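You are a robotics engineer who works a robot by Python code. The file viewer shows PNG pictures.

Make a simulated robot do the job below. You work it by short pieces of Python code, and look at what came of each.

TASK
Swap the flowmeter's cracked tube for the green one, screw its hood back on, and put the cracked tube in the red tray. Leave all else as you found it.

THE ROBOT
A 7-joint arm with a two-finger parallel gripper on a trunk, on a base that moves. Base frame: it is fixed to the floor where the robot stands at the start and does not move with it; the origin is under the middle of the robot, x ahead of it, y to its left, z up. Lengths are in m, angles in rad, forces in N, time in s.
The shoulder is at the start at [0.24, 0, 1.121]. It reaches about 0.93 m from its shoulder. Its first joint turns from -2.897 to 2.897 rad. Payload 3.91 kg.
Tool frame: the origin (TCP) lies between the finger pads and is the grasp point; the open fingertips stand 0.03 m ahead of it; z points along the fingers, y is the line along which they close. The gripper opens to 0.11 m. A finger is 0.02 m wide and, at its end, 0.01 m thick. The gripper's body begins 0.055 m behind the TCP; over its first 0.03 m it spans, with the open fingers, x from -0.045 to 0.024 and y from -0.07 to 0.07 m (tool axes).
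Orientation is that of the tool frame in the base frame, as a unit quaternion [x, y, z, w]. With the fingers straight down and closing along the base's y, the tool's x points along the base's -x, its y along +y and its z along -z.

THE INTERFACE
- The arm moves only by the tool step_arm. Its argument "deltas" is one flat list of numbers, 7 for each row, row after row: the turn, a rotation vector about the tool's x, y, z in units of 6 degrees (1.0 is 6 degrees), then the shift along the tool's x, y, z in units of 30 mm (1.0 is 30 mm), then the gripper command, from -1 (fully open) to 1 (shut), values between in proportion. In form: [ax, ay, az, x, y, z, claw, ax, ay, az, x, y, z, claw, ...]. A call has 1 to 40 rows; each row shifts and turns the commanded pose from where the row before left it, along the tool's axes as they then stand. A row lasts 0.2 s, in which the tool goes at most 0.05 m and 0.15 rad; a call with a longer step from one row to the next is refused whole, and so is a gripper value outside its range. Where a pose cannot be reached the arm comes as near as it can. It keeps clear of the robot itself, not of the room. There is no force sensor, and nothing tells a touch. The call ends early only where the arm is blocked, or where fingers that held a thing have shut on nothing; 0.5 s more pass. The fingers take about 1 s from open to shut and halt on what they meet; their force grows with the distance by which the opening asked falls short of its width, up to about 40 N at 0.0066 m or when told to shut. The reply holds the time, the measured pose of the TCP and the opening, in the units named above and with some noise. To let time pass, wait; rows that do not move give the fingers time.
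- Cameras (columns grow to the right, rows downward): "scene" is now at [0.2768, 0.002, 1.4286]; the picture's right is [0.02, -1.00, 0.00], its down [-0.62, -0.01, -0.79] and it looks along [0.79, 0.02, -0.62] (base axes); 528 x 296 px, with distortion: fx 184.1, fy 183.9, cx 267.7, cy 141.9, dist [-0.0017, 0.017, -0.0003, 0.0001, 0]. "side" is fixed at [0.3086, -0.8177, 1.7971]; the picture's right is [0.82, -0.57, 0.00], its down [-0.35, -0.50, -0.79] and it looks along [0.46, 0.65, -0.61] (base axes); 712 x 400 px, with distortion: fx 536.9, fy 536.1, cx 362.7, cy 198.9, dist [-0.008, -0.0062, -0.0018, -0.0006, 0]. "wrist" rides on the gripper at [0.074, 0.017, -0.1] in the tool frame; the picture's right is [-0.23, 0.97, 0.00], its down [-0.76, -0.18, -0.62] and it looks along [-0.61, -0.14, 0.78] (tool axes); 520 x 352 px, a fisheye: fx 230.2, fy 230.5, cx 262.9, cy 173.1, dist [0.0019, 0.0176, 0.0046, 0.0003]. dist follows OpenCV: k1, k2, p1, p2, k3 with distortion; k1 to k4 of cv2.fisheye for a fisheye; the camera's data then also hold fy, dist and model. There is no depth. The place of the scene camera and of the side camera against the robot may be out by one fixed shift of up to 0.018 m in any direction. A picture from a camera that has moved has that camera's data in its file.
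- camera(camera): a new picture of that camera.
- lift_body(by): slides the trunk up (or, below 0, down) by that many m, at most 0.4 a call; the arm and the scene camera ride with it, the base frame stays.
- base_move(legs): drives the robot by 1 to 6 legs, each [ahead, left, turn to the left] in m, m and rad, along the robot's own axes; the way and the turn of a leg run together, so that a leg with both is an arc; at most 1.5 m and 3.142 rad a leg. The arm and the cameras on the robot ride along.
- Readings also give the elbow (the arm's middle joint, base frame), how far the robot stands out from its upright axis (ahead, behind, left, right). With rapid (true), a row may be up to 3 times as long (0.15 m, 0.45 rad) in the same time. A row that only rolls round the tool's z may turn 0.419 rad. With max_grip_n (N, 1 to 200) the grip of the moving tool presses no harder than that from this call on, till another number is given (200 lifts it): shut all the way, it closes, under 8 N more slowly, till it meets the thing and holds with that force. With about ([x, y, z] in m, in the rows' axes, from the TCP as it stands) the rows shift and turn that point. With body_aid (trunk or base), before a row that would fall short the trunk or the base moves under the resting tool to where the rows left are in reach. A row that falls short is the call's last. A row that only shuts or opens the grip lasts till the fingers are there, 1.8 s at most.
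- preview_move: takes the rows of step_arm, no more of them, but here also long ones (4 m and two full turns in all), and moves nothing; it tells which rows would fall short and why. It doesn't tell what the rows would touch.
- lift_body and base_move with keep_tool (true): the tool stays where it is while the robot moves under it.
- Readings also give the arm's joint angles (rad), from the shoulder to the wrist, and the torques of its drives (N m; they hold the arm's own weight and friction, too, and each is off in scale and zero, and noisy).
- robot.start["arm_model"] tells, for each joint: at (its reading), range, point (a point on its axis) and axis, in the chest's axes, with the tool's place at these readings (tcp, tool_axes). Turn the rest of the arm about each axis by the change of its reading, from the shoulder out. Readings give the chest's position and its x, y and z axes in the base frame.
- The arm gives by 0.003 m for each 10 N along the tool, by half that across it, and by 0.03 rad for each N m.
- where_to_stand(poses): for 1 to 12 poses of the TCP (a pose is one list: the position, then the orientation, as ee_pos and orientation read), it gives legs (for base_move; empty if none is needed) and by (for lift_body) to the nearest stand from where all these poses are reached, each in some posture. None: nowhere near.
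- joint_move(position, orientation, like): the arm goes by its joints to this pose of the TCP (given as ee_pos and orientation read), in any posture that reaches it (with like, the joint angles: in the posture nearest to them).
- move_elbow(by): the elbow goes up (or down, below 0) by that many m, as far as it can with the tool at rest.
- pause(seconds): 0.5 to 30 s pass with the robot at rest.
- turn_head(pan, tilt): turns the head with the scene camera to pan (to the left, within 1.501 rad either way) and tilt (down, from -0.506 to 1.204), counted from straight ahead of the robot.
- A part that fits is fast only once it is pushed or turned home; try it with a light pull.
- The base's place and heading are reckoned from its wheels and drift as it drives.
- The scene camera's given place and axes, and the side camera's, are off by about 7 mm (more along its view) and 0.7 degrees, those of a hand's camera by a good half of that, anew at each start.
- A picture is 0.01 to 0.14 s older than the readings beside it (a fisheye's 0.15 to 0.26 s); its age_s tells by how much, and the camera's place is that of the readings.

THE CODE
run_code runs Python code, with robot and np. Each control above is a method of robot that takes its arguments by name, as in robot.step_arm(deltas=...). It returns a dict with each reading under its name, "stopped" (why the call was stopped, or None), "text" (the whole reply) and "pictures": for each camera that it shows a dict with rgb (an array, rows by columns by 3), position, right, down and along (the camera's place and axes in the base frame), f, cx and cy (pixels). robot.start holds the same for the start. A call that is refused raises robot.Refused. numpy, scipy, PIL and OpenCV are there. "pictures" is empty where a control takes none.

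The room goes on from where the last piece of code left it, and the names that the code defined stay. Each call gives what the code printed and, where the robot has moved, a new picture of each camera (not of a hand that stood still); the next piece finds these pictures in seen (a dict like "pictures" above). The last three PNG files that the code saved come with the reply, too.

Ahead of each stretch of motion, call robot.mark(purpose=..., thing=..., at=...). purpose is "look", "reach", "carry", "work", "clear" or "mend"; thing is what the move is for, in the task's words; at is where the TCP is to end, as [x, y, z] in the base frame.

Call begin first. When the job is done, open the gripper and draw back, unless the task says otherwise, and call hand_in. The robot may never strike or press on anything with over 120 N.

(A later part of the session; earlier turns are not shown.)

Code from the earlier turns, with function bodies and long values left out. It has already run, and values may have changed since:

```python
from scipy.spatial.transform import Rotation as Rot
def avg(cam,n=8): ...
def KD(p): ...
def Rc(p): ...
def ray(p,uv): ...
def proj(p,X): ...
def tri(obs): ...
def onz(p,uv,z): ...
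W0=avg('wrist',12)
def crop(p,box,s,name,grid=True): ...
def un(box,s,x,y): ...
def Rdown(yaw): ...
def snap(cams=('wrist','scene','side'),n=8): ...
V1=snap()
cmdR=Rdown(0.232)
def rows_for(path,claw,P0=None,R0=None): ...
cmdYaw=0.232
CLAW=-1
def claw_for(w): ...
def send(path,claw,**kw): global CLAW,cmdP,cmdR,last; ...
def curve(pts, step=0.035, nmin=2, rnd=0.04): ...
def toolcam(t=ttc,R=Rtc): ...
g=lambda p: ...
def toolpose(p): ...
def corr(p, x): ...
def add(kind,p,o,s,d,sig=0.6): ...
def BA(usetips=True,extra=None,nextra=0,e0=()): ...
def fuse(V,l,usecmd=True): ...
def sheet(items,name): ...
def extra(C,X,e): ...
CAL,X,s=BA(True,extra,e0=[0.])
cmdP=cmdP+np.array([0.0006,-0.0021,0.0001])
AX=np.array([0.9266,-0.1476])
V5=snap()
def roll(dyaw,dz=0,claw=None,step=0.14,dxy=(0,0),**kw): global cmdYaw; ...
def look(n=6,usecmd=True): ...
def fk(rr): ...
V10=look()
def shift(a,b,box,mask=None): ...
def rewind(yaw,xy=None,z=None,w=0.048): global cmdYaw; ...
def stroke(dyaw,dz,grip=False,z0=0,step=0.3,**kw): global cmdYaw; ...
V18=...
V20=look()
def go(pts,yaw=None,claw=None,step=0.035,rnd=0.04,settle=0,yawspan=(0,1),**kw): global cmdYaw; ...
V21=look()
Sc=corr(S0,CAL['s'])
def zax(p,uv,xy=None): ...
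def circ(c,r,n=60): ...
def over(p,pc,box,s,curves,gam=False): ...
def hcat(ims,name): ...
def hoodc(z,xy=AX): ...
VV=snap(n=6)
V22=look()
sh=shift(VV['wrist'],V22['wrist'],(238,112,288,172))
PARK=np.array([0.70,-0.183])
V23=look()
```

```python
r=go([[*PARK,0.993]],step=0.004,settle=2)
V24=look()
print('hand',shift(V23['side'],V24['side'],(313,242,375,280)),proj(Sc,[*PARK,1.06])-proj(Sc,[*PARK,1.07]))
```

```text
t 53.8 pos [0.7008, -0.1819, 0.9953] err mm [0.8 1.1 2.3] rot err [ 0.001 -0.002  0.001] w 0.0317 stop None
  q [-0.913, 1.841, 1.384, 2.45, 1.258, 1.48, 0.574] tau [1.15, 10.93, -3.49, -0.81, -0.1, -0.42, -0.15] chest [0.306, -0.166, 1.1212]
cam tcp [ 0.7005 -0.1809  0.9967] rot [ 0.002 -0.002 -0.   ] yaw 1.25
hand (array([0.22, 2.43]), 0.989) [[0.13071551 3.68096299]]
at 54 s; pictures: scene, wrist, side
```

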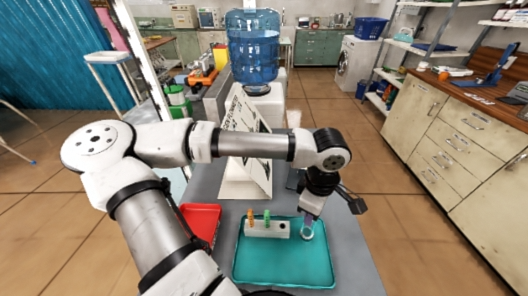

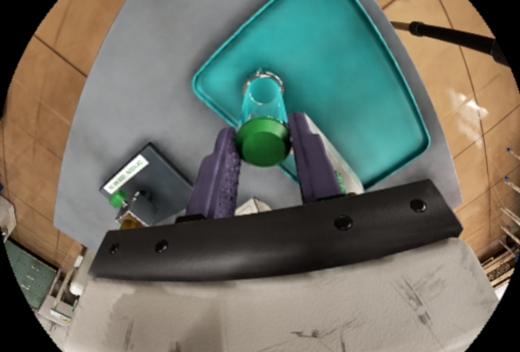

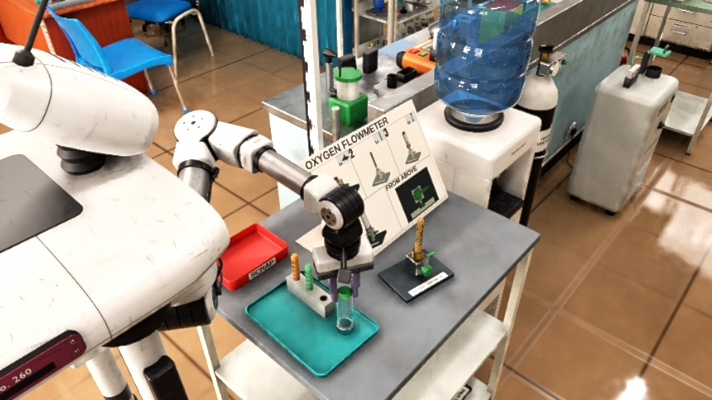

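```python
def Rtilt(yaw,al): return Rdown(yaw)*Rot.from_rotvec([0,-al,0])
cmdAl=0.
def plan(pts,yaw=None,al=None,step=0.03,rnd=0.04,span=(0,1),settle=0):
    yaw=cmdYaw if yaw is None else yaw; al=cmdAl if al is None else al
    ang=np.hypot(yaw-cmdYaw,al-cmdAl)
    Pp,f=curve([cmdP]+list(pts),step,int(np.ceil(ang/0.142/(span[1]-span[0])))+1,rnd)
    f=np.clip((f-span[0])/(span[1]-span[0]),0,1)
    path=[(p,Rtilt(cmdYaw+(yaw-cmdYaw)*t,cmdAl+(al-cmdAl)*t)) for p,t in zip(Pp,f)]
    return path+[path[-1]]*settle,yaw,al
def go(pts,yaw=None,al=None,claw=None,step=0.03,rnd=0.04,span=(0,1),settle=0,**kw):
    global cmdYaw,cmdAl
    path,yaw,al=plan(pts,yaw,al,step,rnd,span,settle)
    pv=robot.preview_move(deltas=rows_for(path,CLAW))['text']
    if 'every row' not in pv: raise RuntimeError(pv)
    r=send(path,CLAW if claw is None else claw,**kw);cmdYaw,cmdAl=yaw,al;return r
robot.mark(purpose="clear",thing="flowmeter's hood",at=[*PARK,1.04])
p=np.array([*PARK,0.9955])
r=send([(p,cmdR),(p,cmdR)],[1,claw_for(0.052)])
AX2=np.array([0.9276,-0.1471]);AL=np.radians(65);Rg=Rtilt(-0.2,AL)
G=np.array([*AX2,1.015])-Rg.apply([0,0,0.02]);print(G)
pre=G-Rg.apply([0,0,0.03])
robot.mark(purpose="reach",thing="cracked tube",at=list(G))
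path,_,_=plan([[*PARK,1.075],[0.82,-0.13,1.085],pre],-0.2,AL,span=(0.13,0.95))
for p,R in path: print(p.round(3),(p+R.apply([0.085,0.017,-0.1])).round(3),(p+R.apply([0,0,-0.205])).round(3))
print(robot.preview_move(deltas=rows_for(path,CLAW))['text'])
```

```text
t 54.7 pos [0.6999, -0.1828, 0.9962] err mm [-0.1  0.2  0.7] rot err [ 0.001 -0.002  0.001] w 0.0517 stop None
  q [-0.913, 1.843, 1.382, 2.454, 1.257, 1.48, 0.572] tau [0.86, 10.98, -4.74, -1.54, -0.13, -0.23, -0.08] chest [0.3062, -0.166, 1.121]
[ 0.90983516 -0.14349889  1.02345237]
[ 0.7   -0.183  1.004] [ 0.657 -0.258  1.104] [ 0.7   -0.183  1.209]
[ 0.7   -0.183  1.021] [ 0.657 -0.258  1.121] [ 0.7   -0.183  1.226]
[ 0.7   -0.183  1.038] [ 0.652 -0.26   1.135] [ 0.697 -0.19   1.243]
[ 0.703 -0.182  1.055] [ 0.643 -0.26   1.144] [ 0.691 -0.204  1.258]
[ 0.712 -0.178  1.069] [ 0.64  -0.255  1.149] [ 0.688 -0.213  1.269]
[ 0.726 -0.172  1.076] [ 0.642 -0.245  1.147] [ 0.687 -0.217  1.272]
[ 0.741 -0.165  1.078] [ 0.645 -0.233  1.14 ] [ 0.686 -0.218  1.269]
[ 0.757 -0.158  1.08 ] [ 0.65  -0.218  1.131] [ 0.683 -0.214  1.263]
[ 0.772 -0.151  1.081] [ 0.656 -0.201  1.121] [ 0.679 -0.207  1.255]
[ 0.788 -0.144  1.082] [ 0.664 -0.182  1.111] [ 0.676 -0.196  1.246]
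[ 0.804 -0.139  1.081] [ 0.675 -0.163  1.1  ] [ 0.674 -0.181  1.235]
[ 0.82  -0.135  1.078] [ 0.688 -0.145  1.085] [ 0.674 -0.166  1.218]
[ 0.835 -0.133  1.071] [ 0.703 -0.129  1.067] [ 0.675 -0.149  1.198]
[ 0.85  -0.134  1.062] [ 0.72  -0.115  1.046] [ 0.679 -0.132  1.175]
[ 0.863 -0.136  1.052] [ 0.738 -0.103  1.025] [ 0.684 -0.113  1.149]
[ 0.876 -0.137  1.041] [ 0.756 -0.095  1.007] [ 0.694 -0.1    1.128]
[ 0.883 -0.138  1.036] [ 0.763 -0.096  1.001] [ 0.701 -0.101  1.123]
every row is in reach
at 55 s; pictures: scene, wrist, side
```

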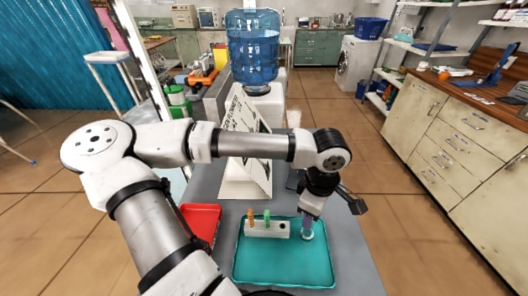

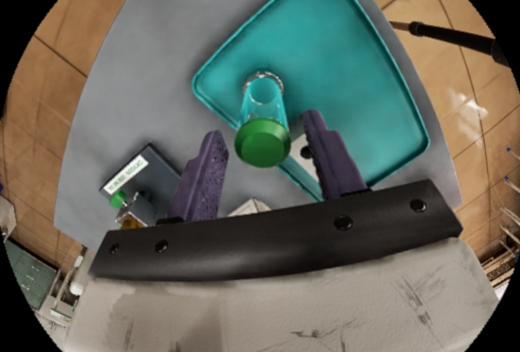

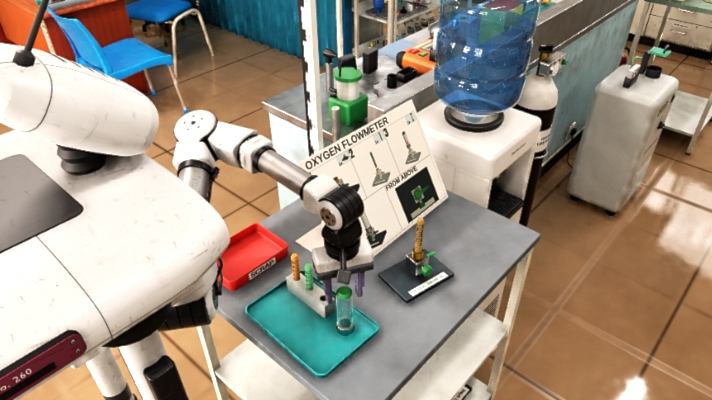

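```python
V25=look()
r=go([[*PARK,1.075],[0.82,-0.13,1.085],pre],-0.2,AL,span=(0.13,0.95),settle=1)
V26=look()
Wc=corr(V26['wrist'],CAL['w'])
cv=[(circ([*AX2,.9495],.012),'cyan'),(circ([*AX2,.932],.012),'cyan'),(circ([*AX2,1.04],.008),'cyan')]
hcat([over(V26['wrist'],Wc,(200,0,330,200),6,cv)],'a.png')
```

```text
cam tcp [ 0.6994 -0.1819  0.997 ] rot [ 0.002 -0.003  0.   ] yaw 1.25
t 58.5 pos [0.8837, -0.1372, 1.0359] err mm [ 0.5  0.9 -0.2] rot err [0.003 0.002 0.005] w 0.0517 stop None
  q [-1.145, 1.599, 1.571, 2.478, 2.601, 0.967, 1.871] tau [1.21, 11.43, -6.32, 0.54, 0.85, -0.48, -0.16] chest [0.3063, -0.1661, 1.1208]
cam tcp [ 0.8833 -0.1379  1.0365] rot [0.004 0.001 0.004] yaw -0.2
at 59 s; pictures: scene, wrist, side, a.png
```

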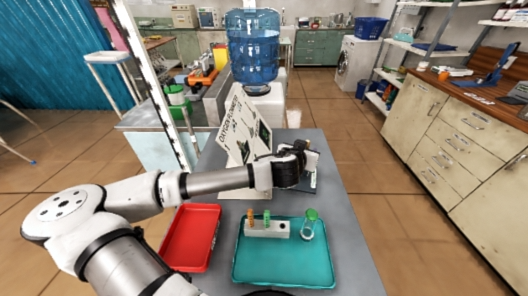

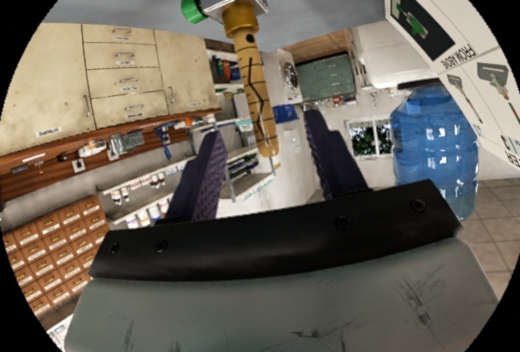

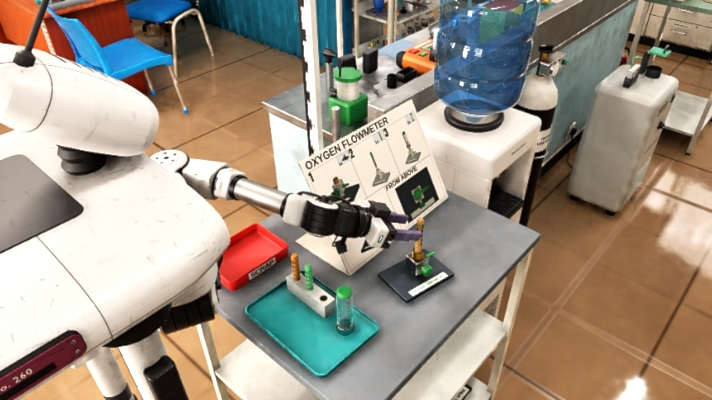

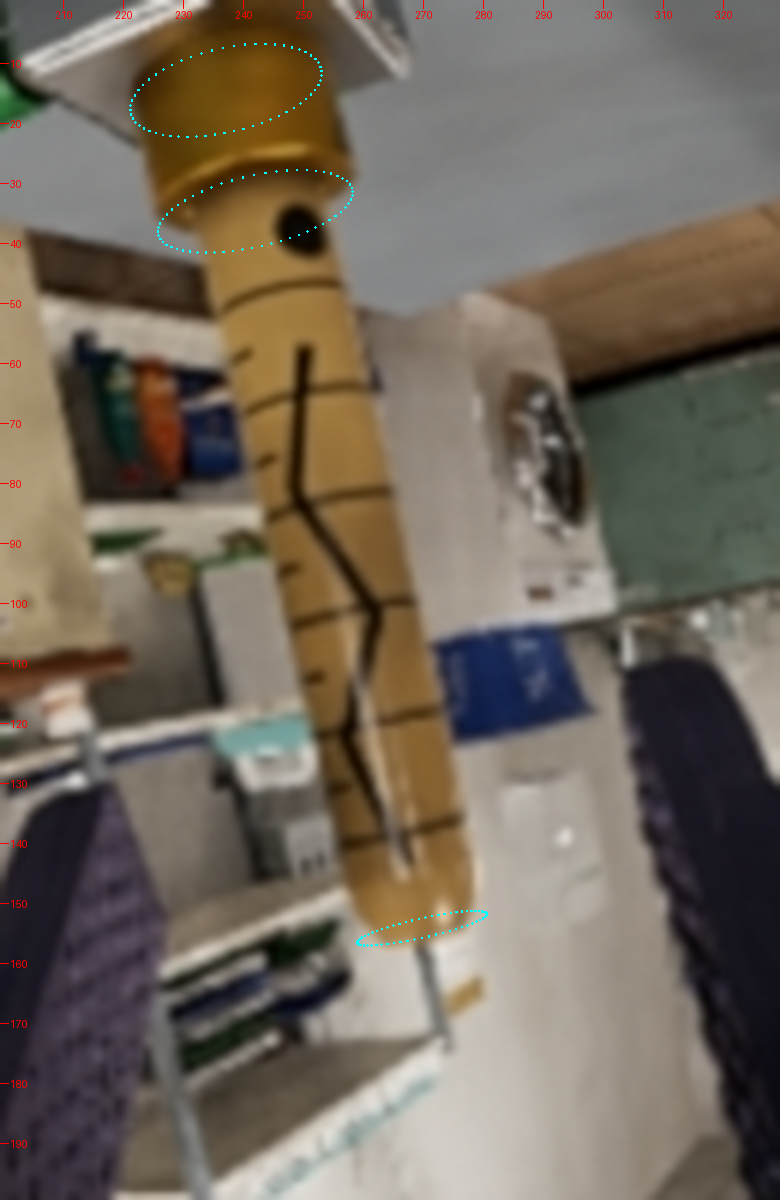

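```python
G=G+[0,-0.0007,0]
Pp,f=curve([cmdP,G],0.015)
r=send([(p,cmdR) for p in Pp]+[(G,cmdR)],[claw_for(0.036)]*len(Pp)+[1],max_grip_n=20)
V27=look()
robot.mark(purpose="work",thing="pull the cracked tube out of its seat",at=list(G+[0,0,0.04]))
r=go([G+[0,0,0.006]],step=0.002,settle=1)
V28=look()
print('hand',shift(V27['side'],V28['side'],(335,205,400,250)),'plate',shift(V27['side'],V28['side'],(400,275,450,300)))
sheet([(v['wrist'],(200,0,320,210),5) for v in (V27,V28)],'a.png')
```

```text
t 60.8 pos [0.9103, -0.1429, 1.0224] err mm [ 0.5  1.3 -1.1] rot err [0.003 0.002 0.005] w 0.015 stop None
  q [-1.079, 1.576, 1.604, 2.402, 2.639, 0.956, 1.874] tau [1.22, 12.24, -6.66, 0.73, 0.75, -0.6, -0.13] chest [0.3062, -0.166, 1.1208]
cam tcp [ 0.9102 -0.1431  1.024 ] rot [0.004 0.002 0.004] yaw -0.2
t 62.2 pos [0.9103, -0.1428, 1.0295] err mm [0.5 1.4 0. ] rot err [0.003 0.002 0.005] w 0.015 stop None
  q [-1.077, 1.59, 1.587, 2.4, 2.615, 0.958, 1.876] tau [0.87, 12.27, -6.74, 0.92, 0.95, -0.58, -0.12] chest [0.3062, -0.1661, 1.1208]
cam tcp [ 0.9109 -0.1424  1.0305] rot [0.004 0.002 0.004] yaw -0.2
hand (array([ 0.39, -2.56]), 0.982) plate (array([-0.01,  0.03]), 0.999)
at 62 s; pictures: scene, wrist, side, a.png
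```

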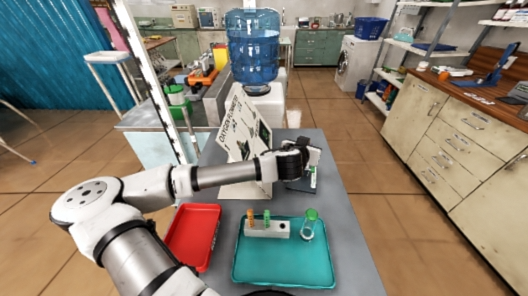

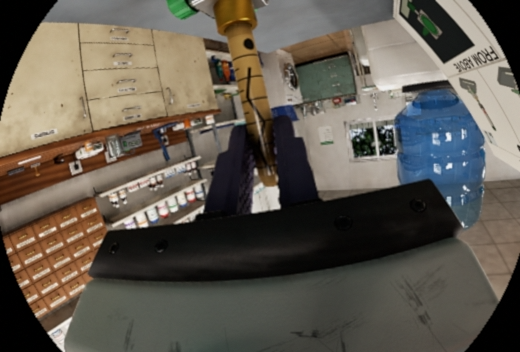

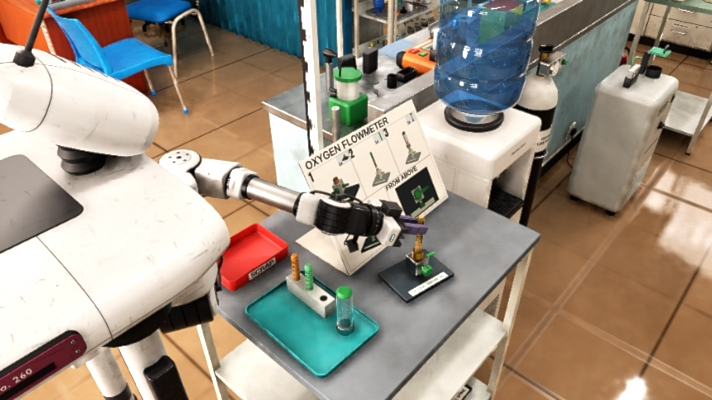

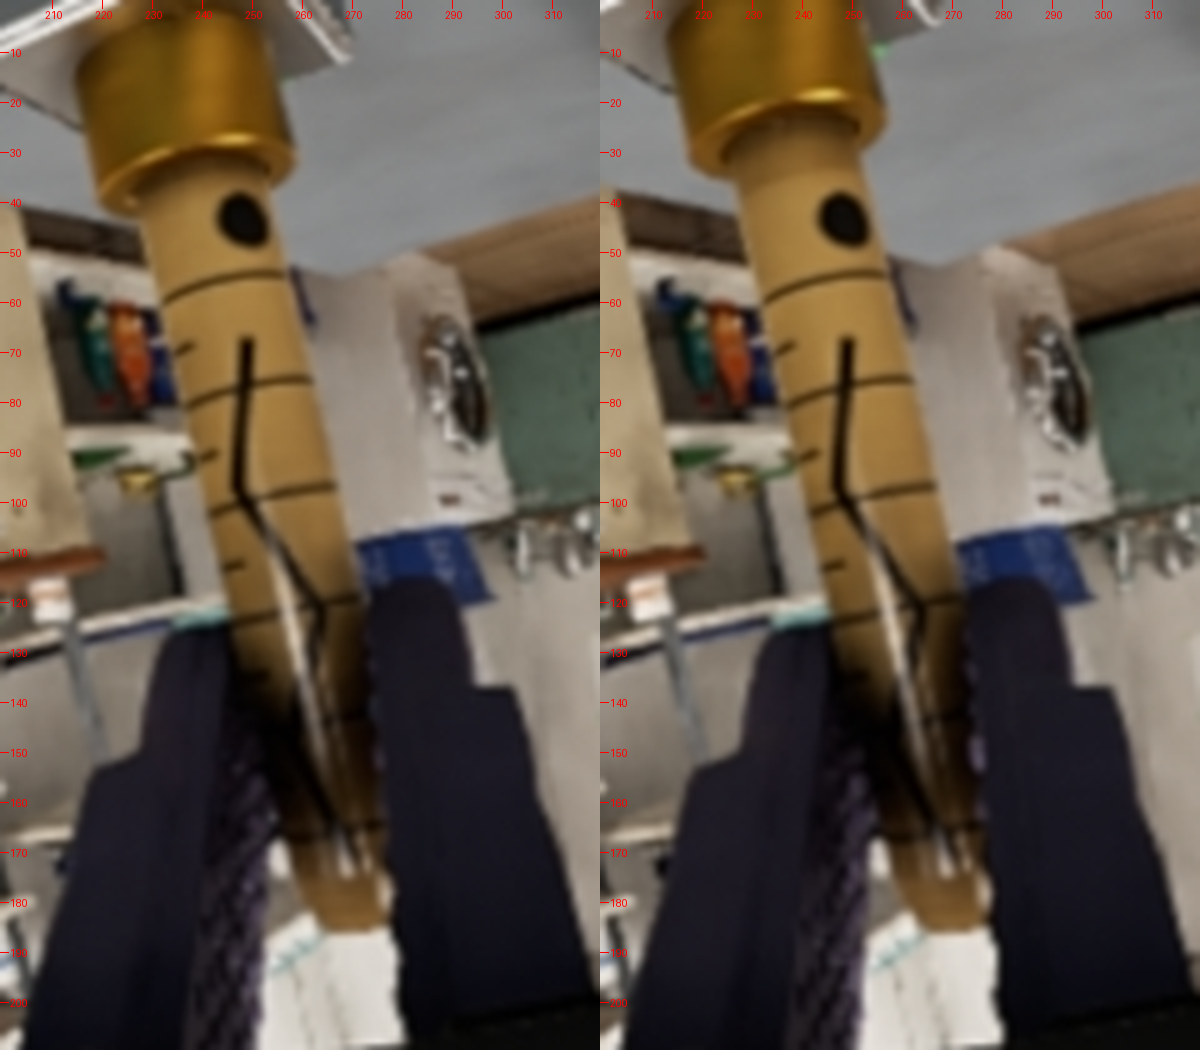

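```python
r=go([G+[0,0,0.028]],step=0.006,settle=1)
V29=look()
Wc=corr(V29['wrist'],CAL['w'])
a=AX2+[0,-0.0003]
cv=[(circ([*a,.948],.012),'cyan'),(circ([*a,1.069-0.105],.007),'red'),(circ([*a,1.069],.006),'cyan')]
hcat([over(V29['wrist'],Wc,(190,0,310,200),5,cv),over(V29['side'],Sc,(400,200,440,280),12,cv)],'a.png')
for v,uvs in ((V1['wrist'],[(208,92),(296,78),(214,86),(288,71)]),(W0,[(145,83),(214,38),(263,137),(198,161)])):
    print([onz(corr(v,CAL['w']),uv,0.895).tolist() for uv in uvs])
print([onz(Sc,uv,0.895).tolist() for uv in [(200,256),(256,222.5),(288.5,245),(231,282)]])
```

```text
t 63.4 pos [0.9095, -0.1422, 1.051] err mm [-0.3  2.  -0.5] rot err [0.003 0.002 0.005] w 0.015 stop None
  q [-1.077, 1.634, 1.534, 2.4, 2.543, 0.958, 1.88] tau [1.49, 12.61, -6.91, 0.01, 0.81, -0.49, -0.1] chest [0.3062, -0.166, 1.1208]
cam tcp [ 0.9093 -0.1439  1.0515] rot [0.005 0.001 0.004] yaw -0.2
[[0.7127, 0.0925, 0.895], [0.6932, 0.2262, 0.895], [0.7035, 0.103, 0.895], [0.6826, 0.2139, 0.895]]
[[0.5448, 0.0624, 0.895], [0.5173, 0.1926, 0.895], [0.6935, 0.2197, 0.895], [0.712, 0.0913, 0.895]]
[[0.5195, 0.1869, 0.895], [0.6888, 0.2234, 0.895], [0.7155, 0.0963, 0.895], [0.5447, 0.0618, 0.895]]
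at 63 s; pictures: scene, wrist, side, a.png
```

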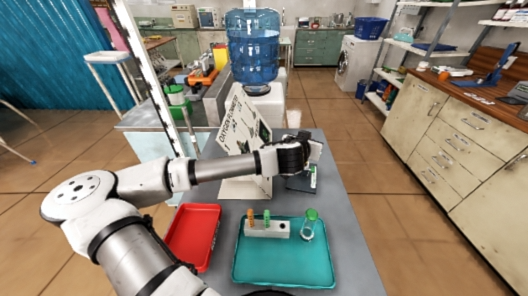

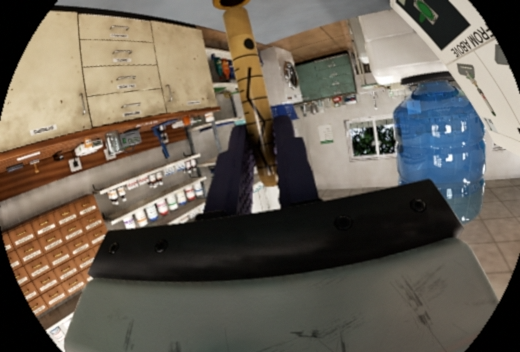

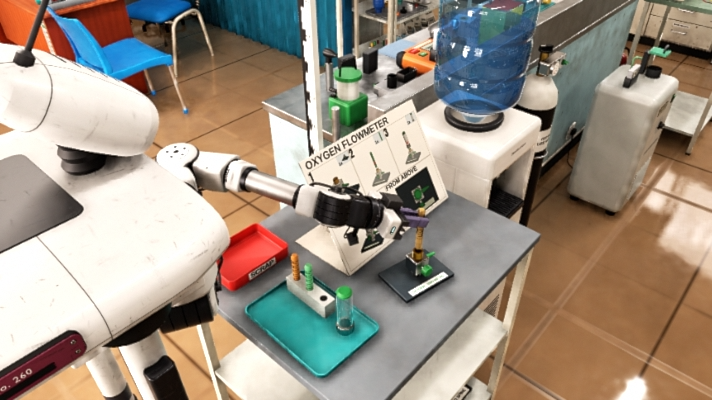

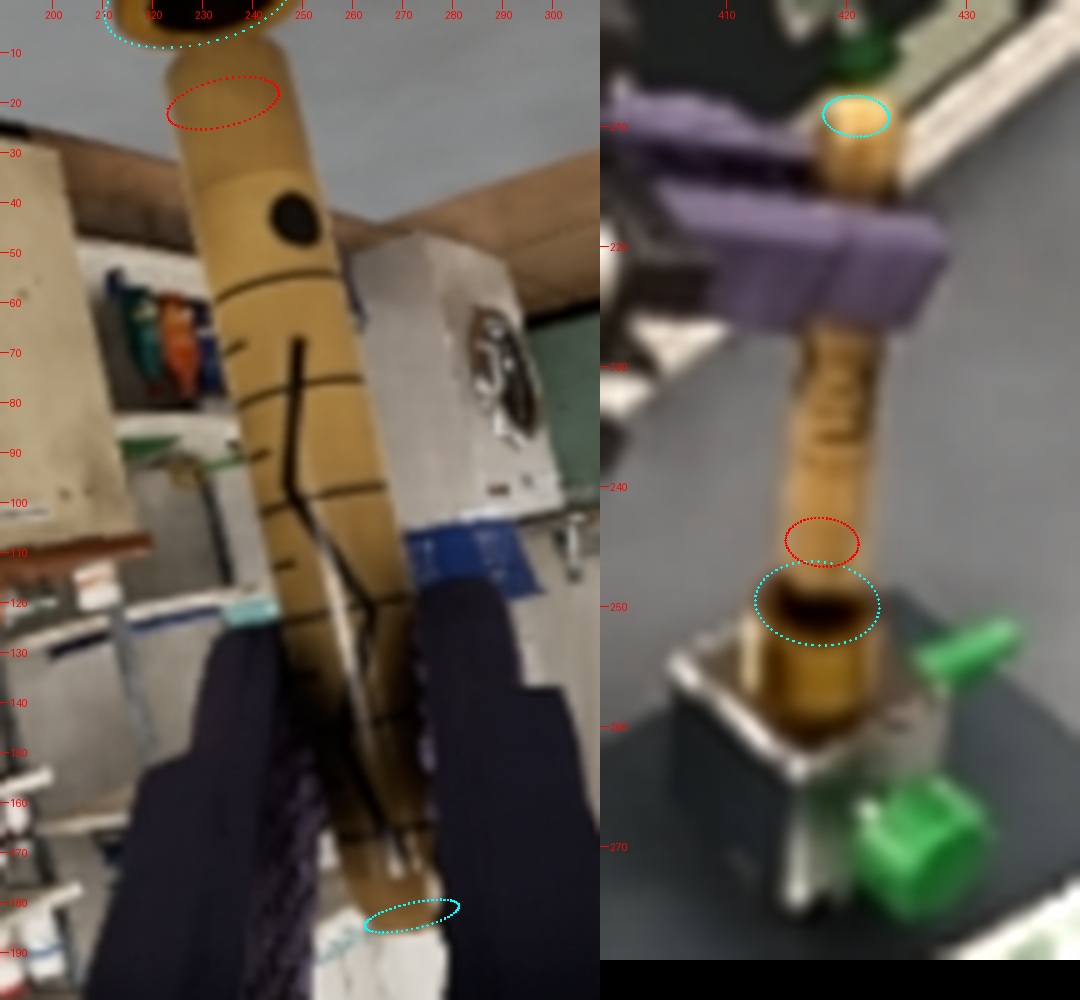

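```python
C1=corr(V1['scene'],CAL['c'])
ct=tri([(Sc,un((290,95),6,48,408)),(C1,un((200,110),6,92,180))]);print(ct)
ct=ct[0];cb_=X['card'];ud=np.array([np.cos(.232),np.sin(.232),0])
CARD=np.array([cb_+(ct-cb_)*a+ud*b for a in np.linspace(0,1,30) for b in np.linspace(0,.42,40)])
STUFF=np.array([X['gtop'],X['otop'],[*PARK,0.984]])
Rp=Rtilt(0.2,np.radians(-25));PL=np.array([0.635,0.161,0.8803])-Rp.apply([0,0,0.02]);print(PL)
tb=Rg.inv().apply([0,0,-0.086])+[0,0,0.02]
pts=[[0.89,-0.14,1.11],[0.70,-0.07,1.12],[0.615,0.09,1.06],PL+[-0.01,0,0.07],PL+[0,0,0.012]]
path,_,_=plan(pts,0.2,np.radians(-25),span=(0.03,0.9),rnd=0.06)
def clear(path,extra=[]):
    for p,R in path:
        K=p+R.apply([[0,0,-.205],[0,.07,-.07],[0,-.07,-.07],[-.05,0,-.09],[.085,.017,-.1],[0,0,.03]]+extra)
        print(p.round(3),'wrist',K[0].round(2),'card',np.linalg.norm(K[:,None]-CARD,axis=2).min(1).round(2),'stuff',np.linalg.norm(K[:,None]-STUFF,axis=2).min().round(2))
clear(path,[tb]);print(robot.preview_move(deltas=rows_for(path,1))['text'])
```

```text
(array([0.7596, 0.0916, 1.1282]), [0.0003, 0.0003])
[0.64328388 0.16267923 0.89842616]
[ 0.905 -0.143  1.065] wrist [ 0.72 -0.11  1.15] card [0.19 0.13 0.24 0.22 0.12 0.2  0.16] stuff 0.12
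[ 0.889 -0.139  1.088] wrist [ 0.71 -0.11  1.19] card [0.21 0.14 0.25 0.23 0.14 0.2  0.16] stuff 0.13
[ 0.867 -0.131  1.105] wrist [ 0.7  -0.1   1.22] card [0.22 0.14 0.26 0.23 0.15 0.2  0.15] stuff 0.13
[ 0.841 -0.122  1.112] wrist [ 0.68 -0.1   1.24] card [0.24 0.14 0.26 0.22 0.16 0.19 0.14] stuff 0.14
[ 0.814 -0.112  1.114] wrist [ 0.67 -0.1   1.26] card [0.24 0.13 0.25 0.22 0.17 0.17 0.13] stuff 0.13
[ 0.788 -0.102  1.115] wrist [ 0.65 -0.09  1.27] card [0.25 0.13 0.25 0.21 0.18 0.16 0.12] stuff 0.1
[ 0.761 -0.092  1.117] wrist [ 0.64 -0.08  1.28] card [0.26 0.12 0.25 0.2  0.2  0.15 0.12] stuff 0.07
[ 0.734 -0.081  1.117] wrist [ 0.63 -0.08  1.29] card [0.27 0.13 0.25 0.2  0.21 0.14 0.13] stuff 0.06
[ 0.711 -0.065  1.115] wrist [ 0.62 -0.06  1.3 ] card [0.27 0.13 0.24 0.19 0.22 0.13 0.14] stuff 0.06
[ 0.691 -0.046  1.11 ] wrist [ 0.62 -0.05  1.3 ] card [0.26 0.12 0.23 0.17 0.22 0.12 0.16] stuff 0.07
[ 0.675 -0.023  1.102] wrist [ 0.62 -0.02  1.3 ] card [0.25 0.12 0.21 0.15 0.22 0.11 0.17] stuff 0.08
[6.620e-01 1.000e-03 1.093e+00] wrist [ 0.62 -0.    1.29] card [0.23 0.12 0.19 0.13 0.22 0.11 0.18] stuff 0.09
[0.649 0.025 1.084] wrist [0.63 0.02 1.29] card [0.22 0.13 0.18 0.11 0.22 0.12 0.2 ] stuff 0.09
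[0.637 0.049 1.075] wrist [0.63 0.05 1.28] card [0.2  0.13 0.16 0.09 0.22 0.13 0.21] stuff 0.11
[0.627 0.073 1.062] wrist [0.64 0.07 1.27] card [0.18 0.14 0.15 0.08 0.22 0.15 0.23] stuff 0.12
[0.622 0.096 1.046] wrist [0.65 0.1  1.25] card [0.16 0.16 0.13 0.08 0.21 0.16 0.24] stuff 0.14
[0.622 0.117 1.026] wrist [0.67 0.12 1.23] card [0.14 0.17 0.12 0.08 0.2  0.18 0.25] stuff 0.14
[0.626 0.134 1.004] wrist [0.69 0.14 1.2 ] card [0.11 0.18 0.11 0.1  0.19 0.19 0.26] stuff 0.13
[0.631 0.148 0.979] wrist [0.71 0.16 1.17] card [0.1  0.19 0.1  0.12 0.18 0.2  0.26] stuff 0.13
[0.636 0.157 0.952] wrist [0.72 0.17 1.14] card [0.09 0.21 0.11 0.14 0.18 0.22 0.27] stuff 0.12
[0.641 0.162 0.925] wrist [0.73 0.18 1.11] card [0.1  0.22 0.12 0.15 0.19 0.23 0.28] stuff 0.12
[0.643 0.163 0.91 ] wrist [0.73 0.18 1.1 ] card [0.1  0.23 0.12 0.16 0.19 0.23 0.28] stuff 0.12
every row is in reach
at 63 s; pictures: scene, wrist, side
```

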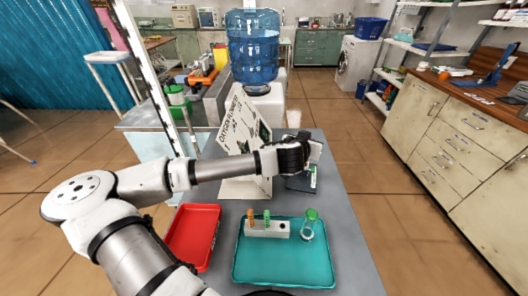

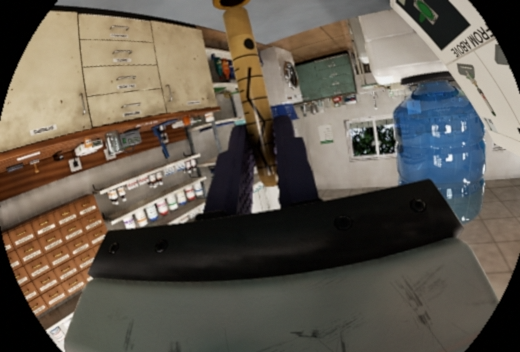

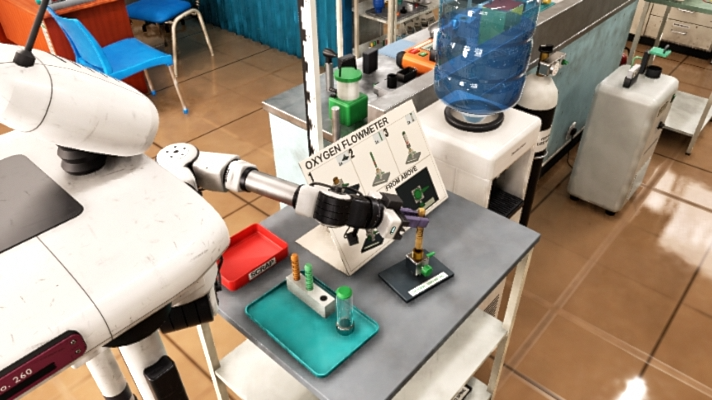

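```python
Rp=Rtilt(0.4,np.radians(-25));PL=np.array([0.635,0.158,0.8803])-Rp.apply([0,0,0.02]);print(PL)
robot.mark(purpose="carry",thing="cracked tube",at=list(PL))
pts=[[0.89,-0.14,1.11],[0.70,-0.07,1.12],[0.615,0.09,1.06],PL+[-0.01,0,0.07],PL+[0,0,0.010]]
r=go(pts,0.4,np.radians(-25),span=(0.03,0.9),rnd=0.06,settle=1)
V30=look()
TB=np.array([V30['t']+V30['R'].apply([0,0,0.02]+Rg.inv().apply([0,0,s_])) for s_ in np.linspace(-.086,.026,20)]);print(TB[[0,-1]])
hcat([over(V30['side'],Sc,(200,150,330,300),7,[(TB,'cyan')])],'a.png')
sheet([(V30['side'],(400,235,440,280),14),(V30['scene'],(283,150,323,195),14)],'b.png')
```

```text
[0.64278514 0.16129151 0.89842616]
t 68.2 pos [0.6427, 0.1614, 0.9073] err mm [-0.1  0.1 -1.1] rot err [-0.004  0.003  0.005] w 0.015 stop None
  q [-1.527, 1.719, 1.749, 1.934, 1.262, 1.73, 2.594] tau [0.56, 15.13, -6.57, 0.05, -0.28, 0.12, -0.11] chest [0.3049, -0.1659, 1.1229]
cam tcp [0.6438 0.1608 0.9092] rot [-0.004  0.003  0.004] yaw 0.4
[[0.55619122 0.1239185  0.89058645]
 [0.65915909 0.16797957 0.89009675]]
at 68 s; pictures: scene, wrist, side, a.png, b.png
```

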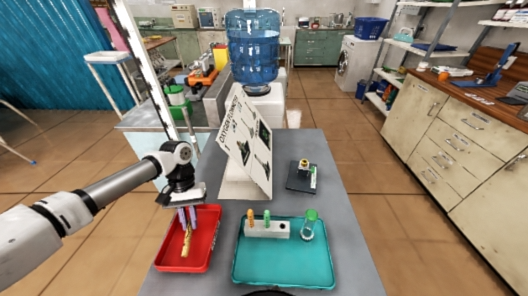

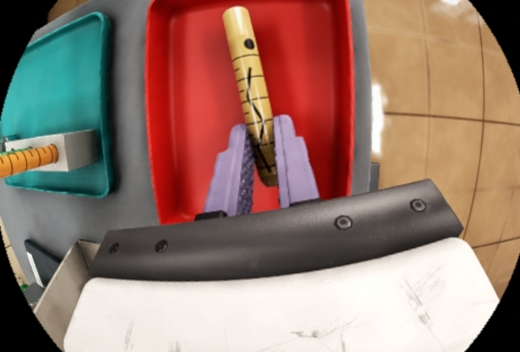

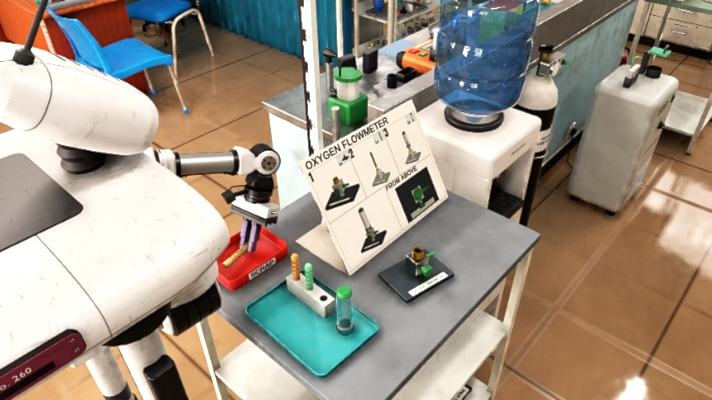

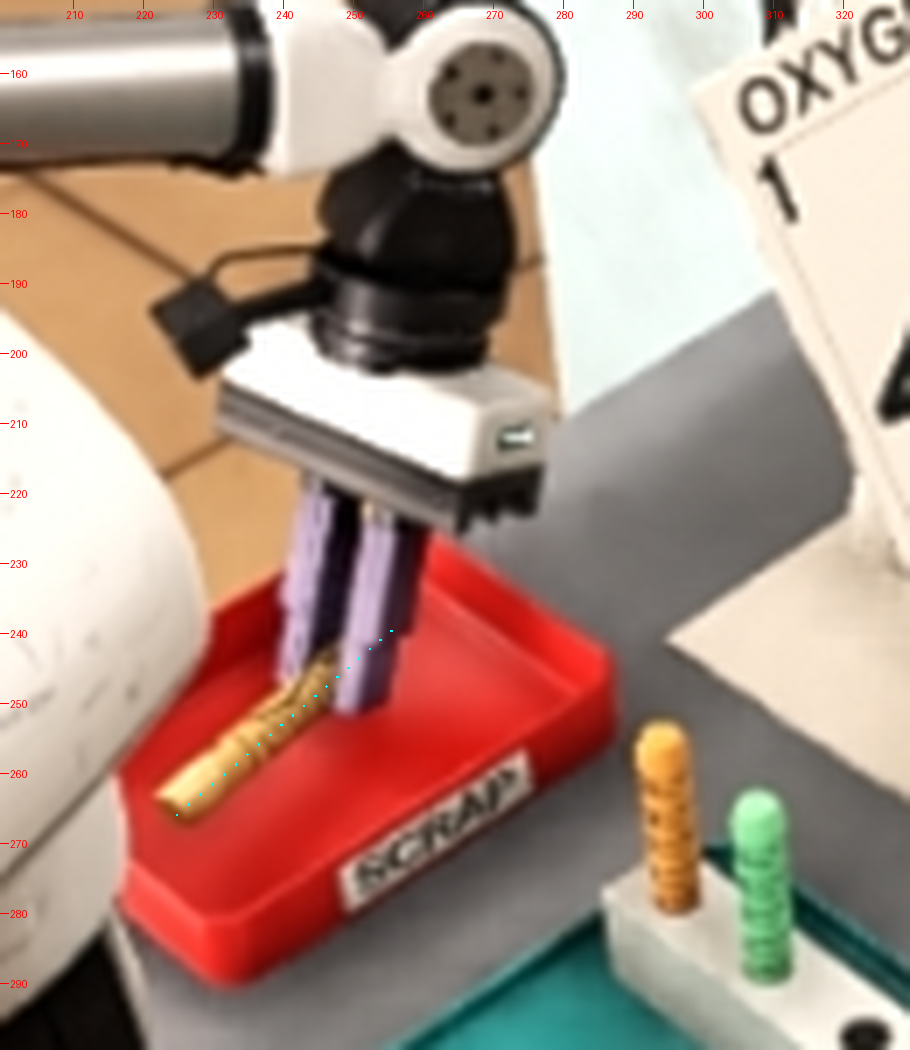

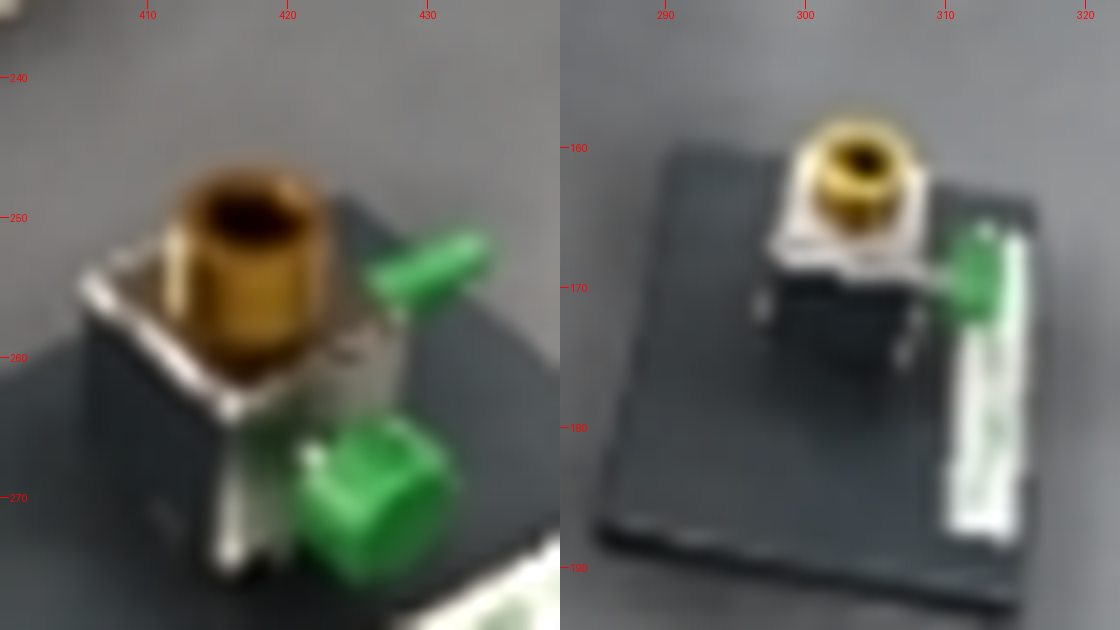

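```python
r=go([PL],step=0.005)
robot.mark(purpose="clear",thing="cracked tube",at=list(PL+[-0.01,0,0.07]))
r=send([(PL,cmdR)],claw_for(0.036))
GT=np.array([0.681,-0.0663])
robot.mark(purpose="reach",thing="green tube",at=[*GT,0.97])
r=go([PL+[-0.005,0,0.06],[0.635,0.09,1.04],[*GT,1.06],[*GT,1.012]],-0.55,0,span=(0.1,0.85),rnd=[.04,.05,.035],settle=1)
V31=look()
Wc=corr(V31['wrist'],CAL['w'])
cv=[(circ([*X['gtop']],.006),'red'),(circ([*X['gtop'][:2],.905],.008),'red'),(V31['t']+V31['R'].apply([[0,0,z] for z in np.linspace(0,.15,30)]),'blue')]
hcat([over(V31['wrist'],Wc,(215,60,315,180),8,cv),over(V31['side'],Sc,(285,230,335,310),10,cv)],'a.png')
```

```text
t 69.2 pos [0.6418, 0.1601, 0.8996] err mm [-1.  -1.2  1.2] rot err [-0.003  0.001  0.005] w 0.015 stop None
  q [-1.527, 1.705, 1.765, 1.936, 1.279, 1.717, 2.594] tau [1.06, 15.11, -6.49, 0.39, -0.29, 0.19, -0.14] chest [0.3048, -0.1659, 1.1229]
t 70.0 pos [0.6419, 0.1601, 0.8996] err mm [-0.9 -1.2  1.2] rot err [-0.003  0.001  0.005] w 0.0359 stop None
  q [-1.527, 1.705, 1.765, 1.936, 1.279, 1.717, 2.594] tau [1.27, 15.32, -6.74, -0.01, -0.35, 0.16, -0.13] chest [0.3048, -0.1659, 1.1229]
t 73.0 pos [0.6805, -0.0657, 1.0121] err mm [-0.5  0.6  0.1] rot err [-0.004  0.001  0.003] w 0.0359 stop None
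  q [-1.332, 1.812, 1.311, 2.468, 1.215, 1.539, 2.758] tau [0.76, 10.98, -4.92, -1.36, -0.11, -0.29, -0.05] chest [0.3053, -0.167, 1.1218]
cam tcp [ 0.6815 -0.0653  1.0114] rot [-0.002  0.003  0.003] yaw -0.55
at 73 s; pictures: scene, wrist, side, a.png
```

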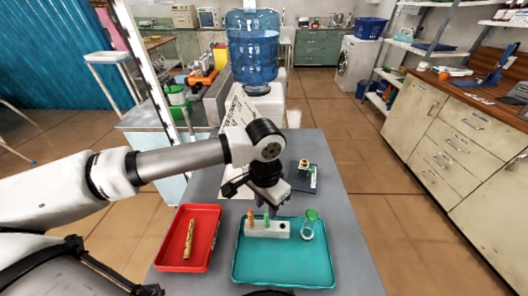

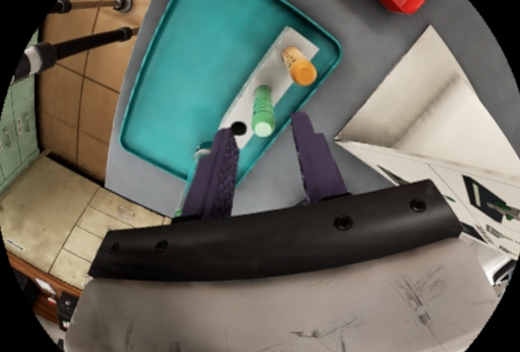

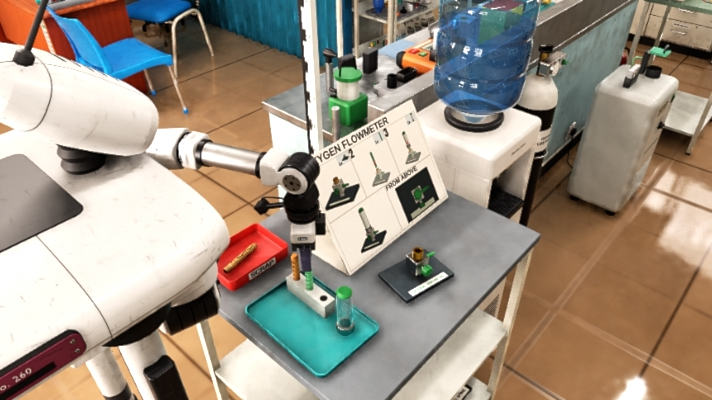

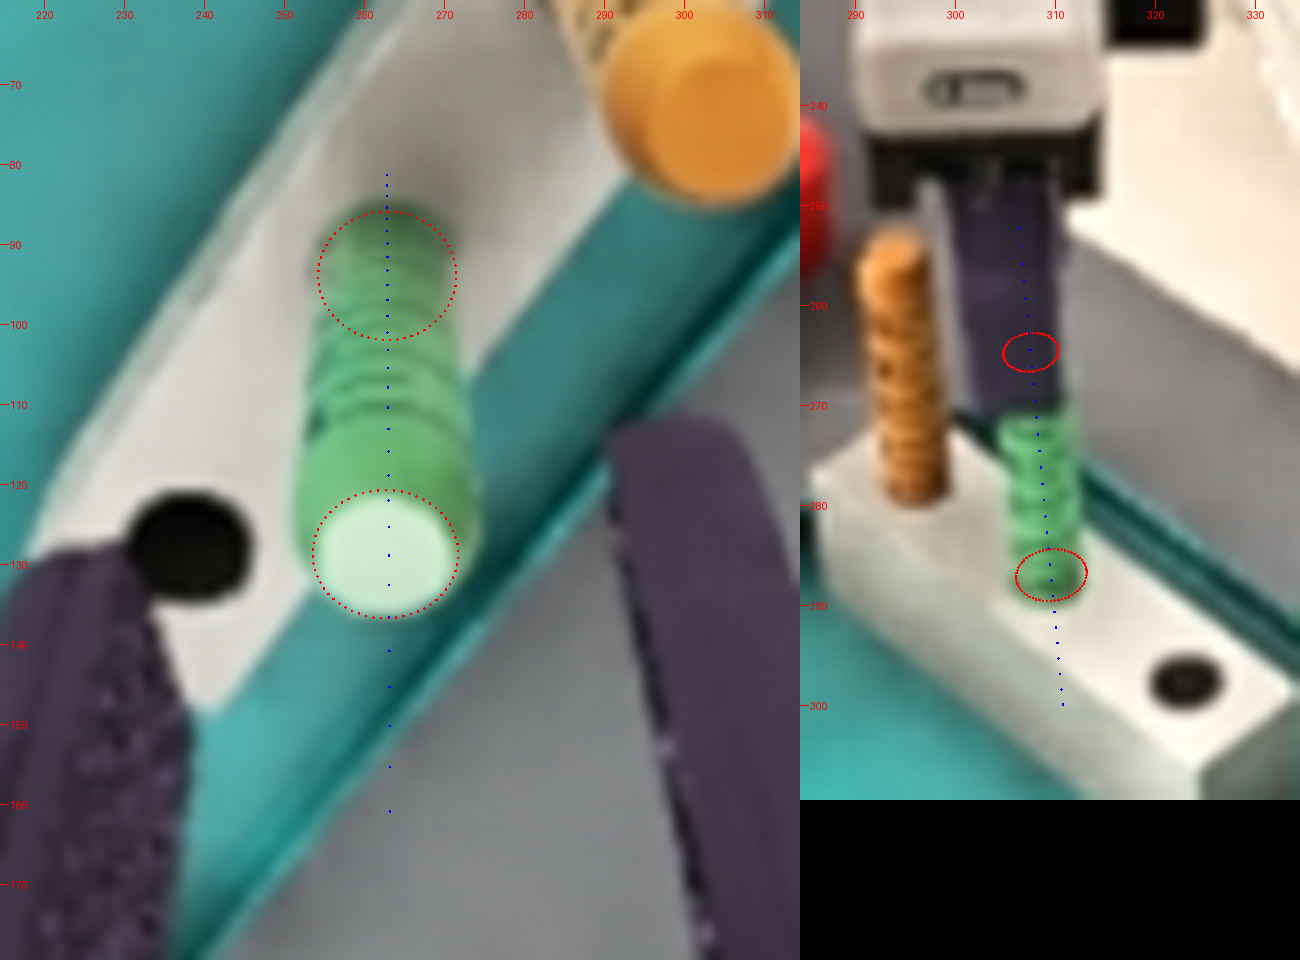

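```python
GT=GT+[-0.0001,-0.0002]
Pp,f=curve([cmdP,[*GT,0.972]],0.018)
r=send([(p,cmdR) for p in Pp]+[(Pp[-1],cmdR)],[claw_for(0.03)]*len(Pp)+[1],max_grip_n=20)
V32=look()
robot.mark(purpose="carry",thing="green tube",at=[*AX2,1.037])
r=go([[*GT,1.025]],step=0.008,settle=1)
V33=look()
print('rack',shift(V31['side'],V33['side'],(315,290,338,320)))
sheet([(V32['wrist'],(225,60,305,200),6),(V33['wrist'],(225,60,305,200),6),(V33['side'],(285,230,335,310),9)],'a.png')
```

```text
t 75.5 pos [0.6815, -0.0659, 0.9713] err mm [ 0.6  0.6 -0.7] rot err [-0.006  0.002  0.003] w 0.0149 stop None
  q [-1.318, 1.772, 1.433, 2.499, 1.337, 1.491, 2.737] tau [1.11, 11.38, -4.94, -0.85, -0.09, -0.19, -0.09] chest [0.3053, -0.167, 1.1218]
cam tcp [ 0.6811 -0.0666  0.9719] rot [-0.004  0.002  0.002] yaw -0.55
t 77.5 pos [0.6808, -0.0664, 1.0256] err mm [-0.1  0.1  0.6] rot err [-0.006  0.002  0.003] w 0.0149 stop None
  q [-1.333, 1.826, 1.271, 2.452, 1.176, 1.557, 2.766] tau [1.02, 11.22, -4.49, -2.05, -0.12, -0.2, -0.13] chest [0.3053, -0.1671, 1.1221]
cam tcp [ 0.6814 -0.0666  1.0271] rot [-0.004  0.003  0.003] yaw -0.55
rack (array([-0.01, -0.02]), 0.998)
at 78 s; pictures: scene, wrist, side, a.png
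```

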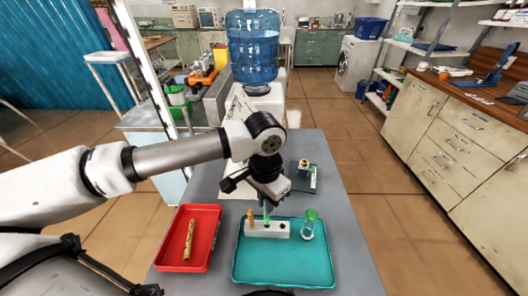

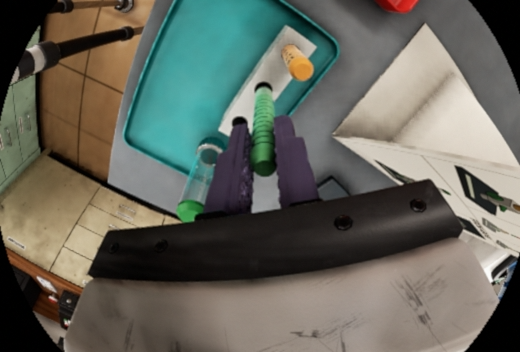

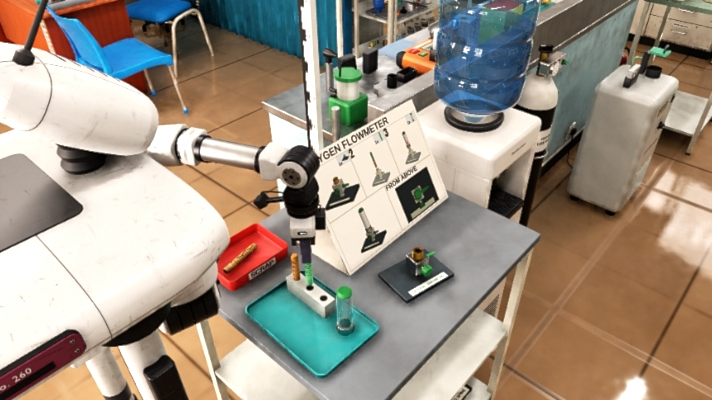

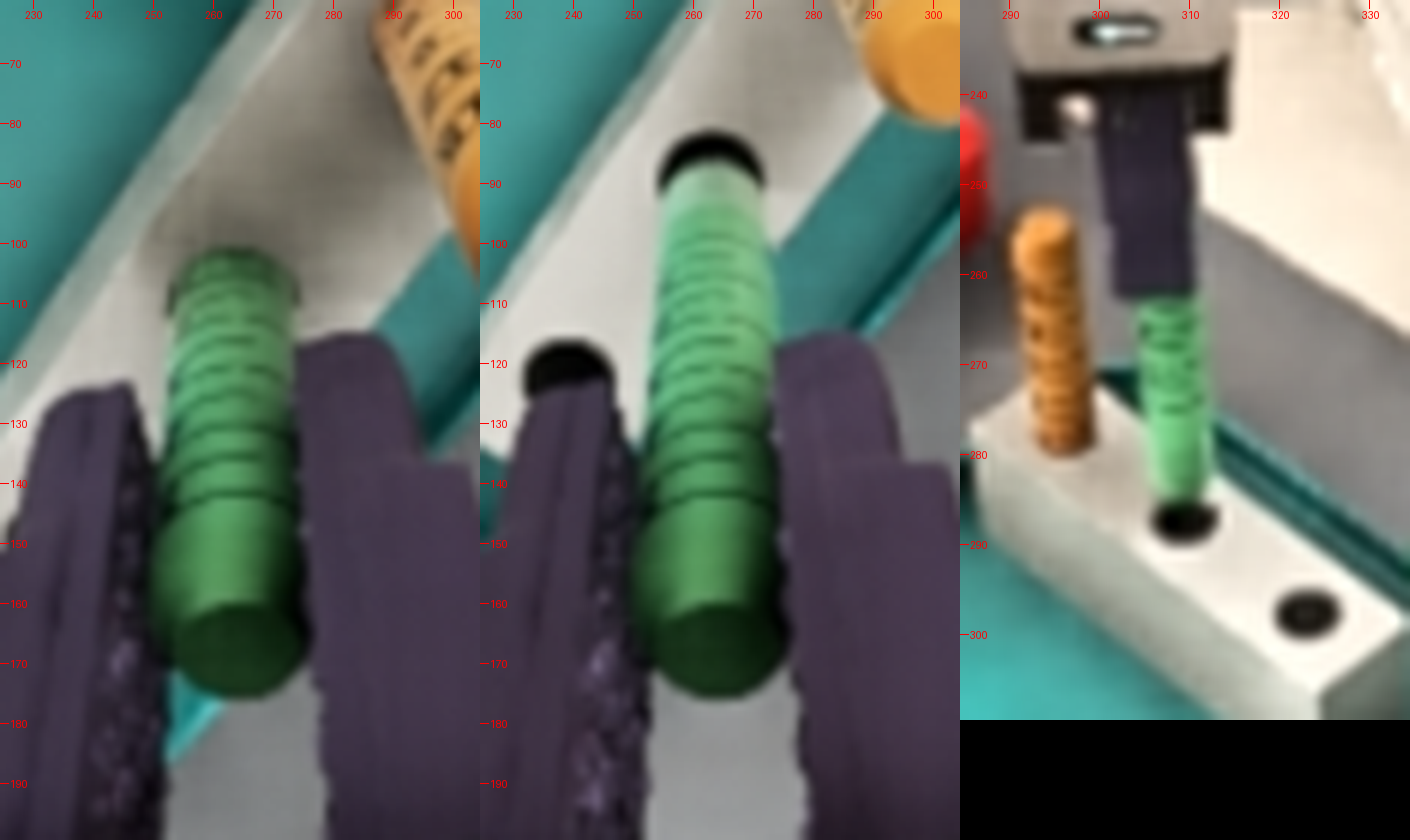

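```python
AX2=np.array([0.9276,-0.1477])
r=go([[0.69,-0.07,1.095],[*AX2,1.095],[*AX2,1.060]],step=0.028,rnd=[.05,.025],settle=2)
V34=look()
Wc=corr(V34['wrist'],CAL['w'])
cv=[(circ([*AX2,.948],.012),'red'),(V34['t']+V34['R'].apply([[0,0,z] for z in np.linspace(0,.15,30)]),'blue'),(V34['t']+V34['R'].apply(circ([0,0,.107],.0075)),'blue')]
hcat([over(V34['wrist'],Wc,(238,62,288,122),12,cv),over(V34['wrist'],Wc,(238,62,288,122),12,[])],'a.png')
sheet([(V34['side'],(402,220,434,268),18),(V34['scene'],(292,135,324,180),18)],'b.png')
```

```text
t 80.6 pos [0.9283, -0.1461, 1.0593] err mm [ 0.7  1.6 -0.7] rot err [-0.001 -0.002  0.003] w 0.0149 stop None
  q [-0.614, 1.861, 1.471, 1.634, 1.274, 1.646, 2.875] tau [0.8, 16.85, -7.38, -1.23, -0.15, -0.21, -0.15] chest [0.3053, -0.1671, 1.1218]
cam tcp [ 0.9279 -0.1463  1.0598] rot [-0.001 -0.002  0.003] yaw -0.55
at 81 s; pictures: scene, wrist, side, a.png, b.png
```

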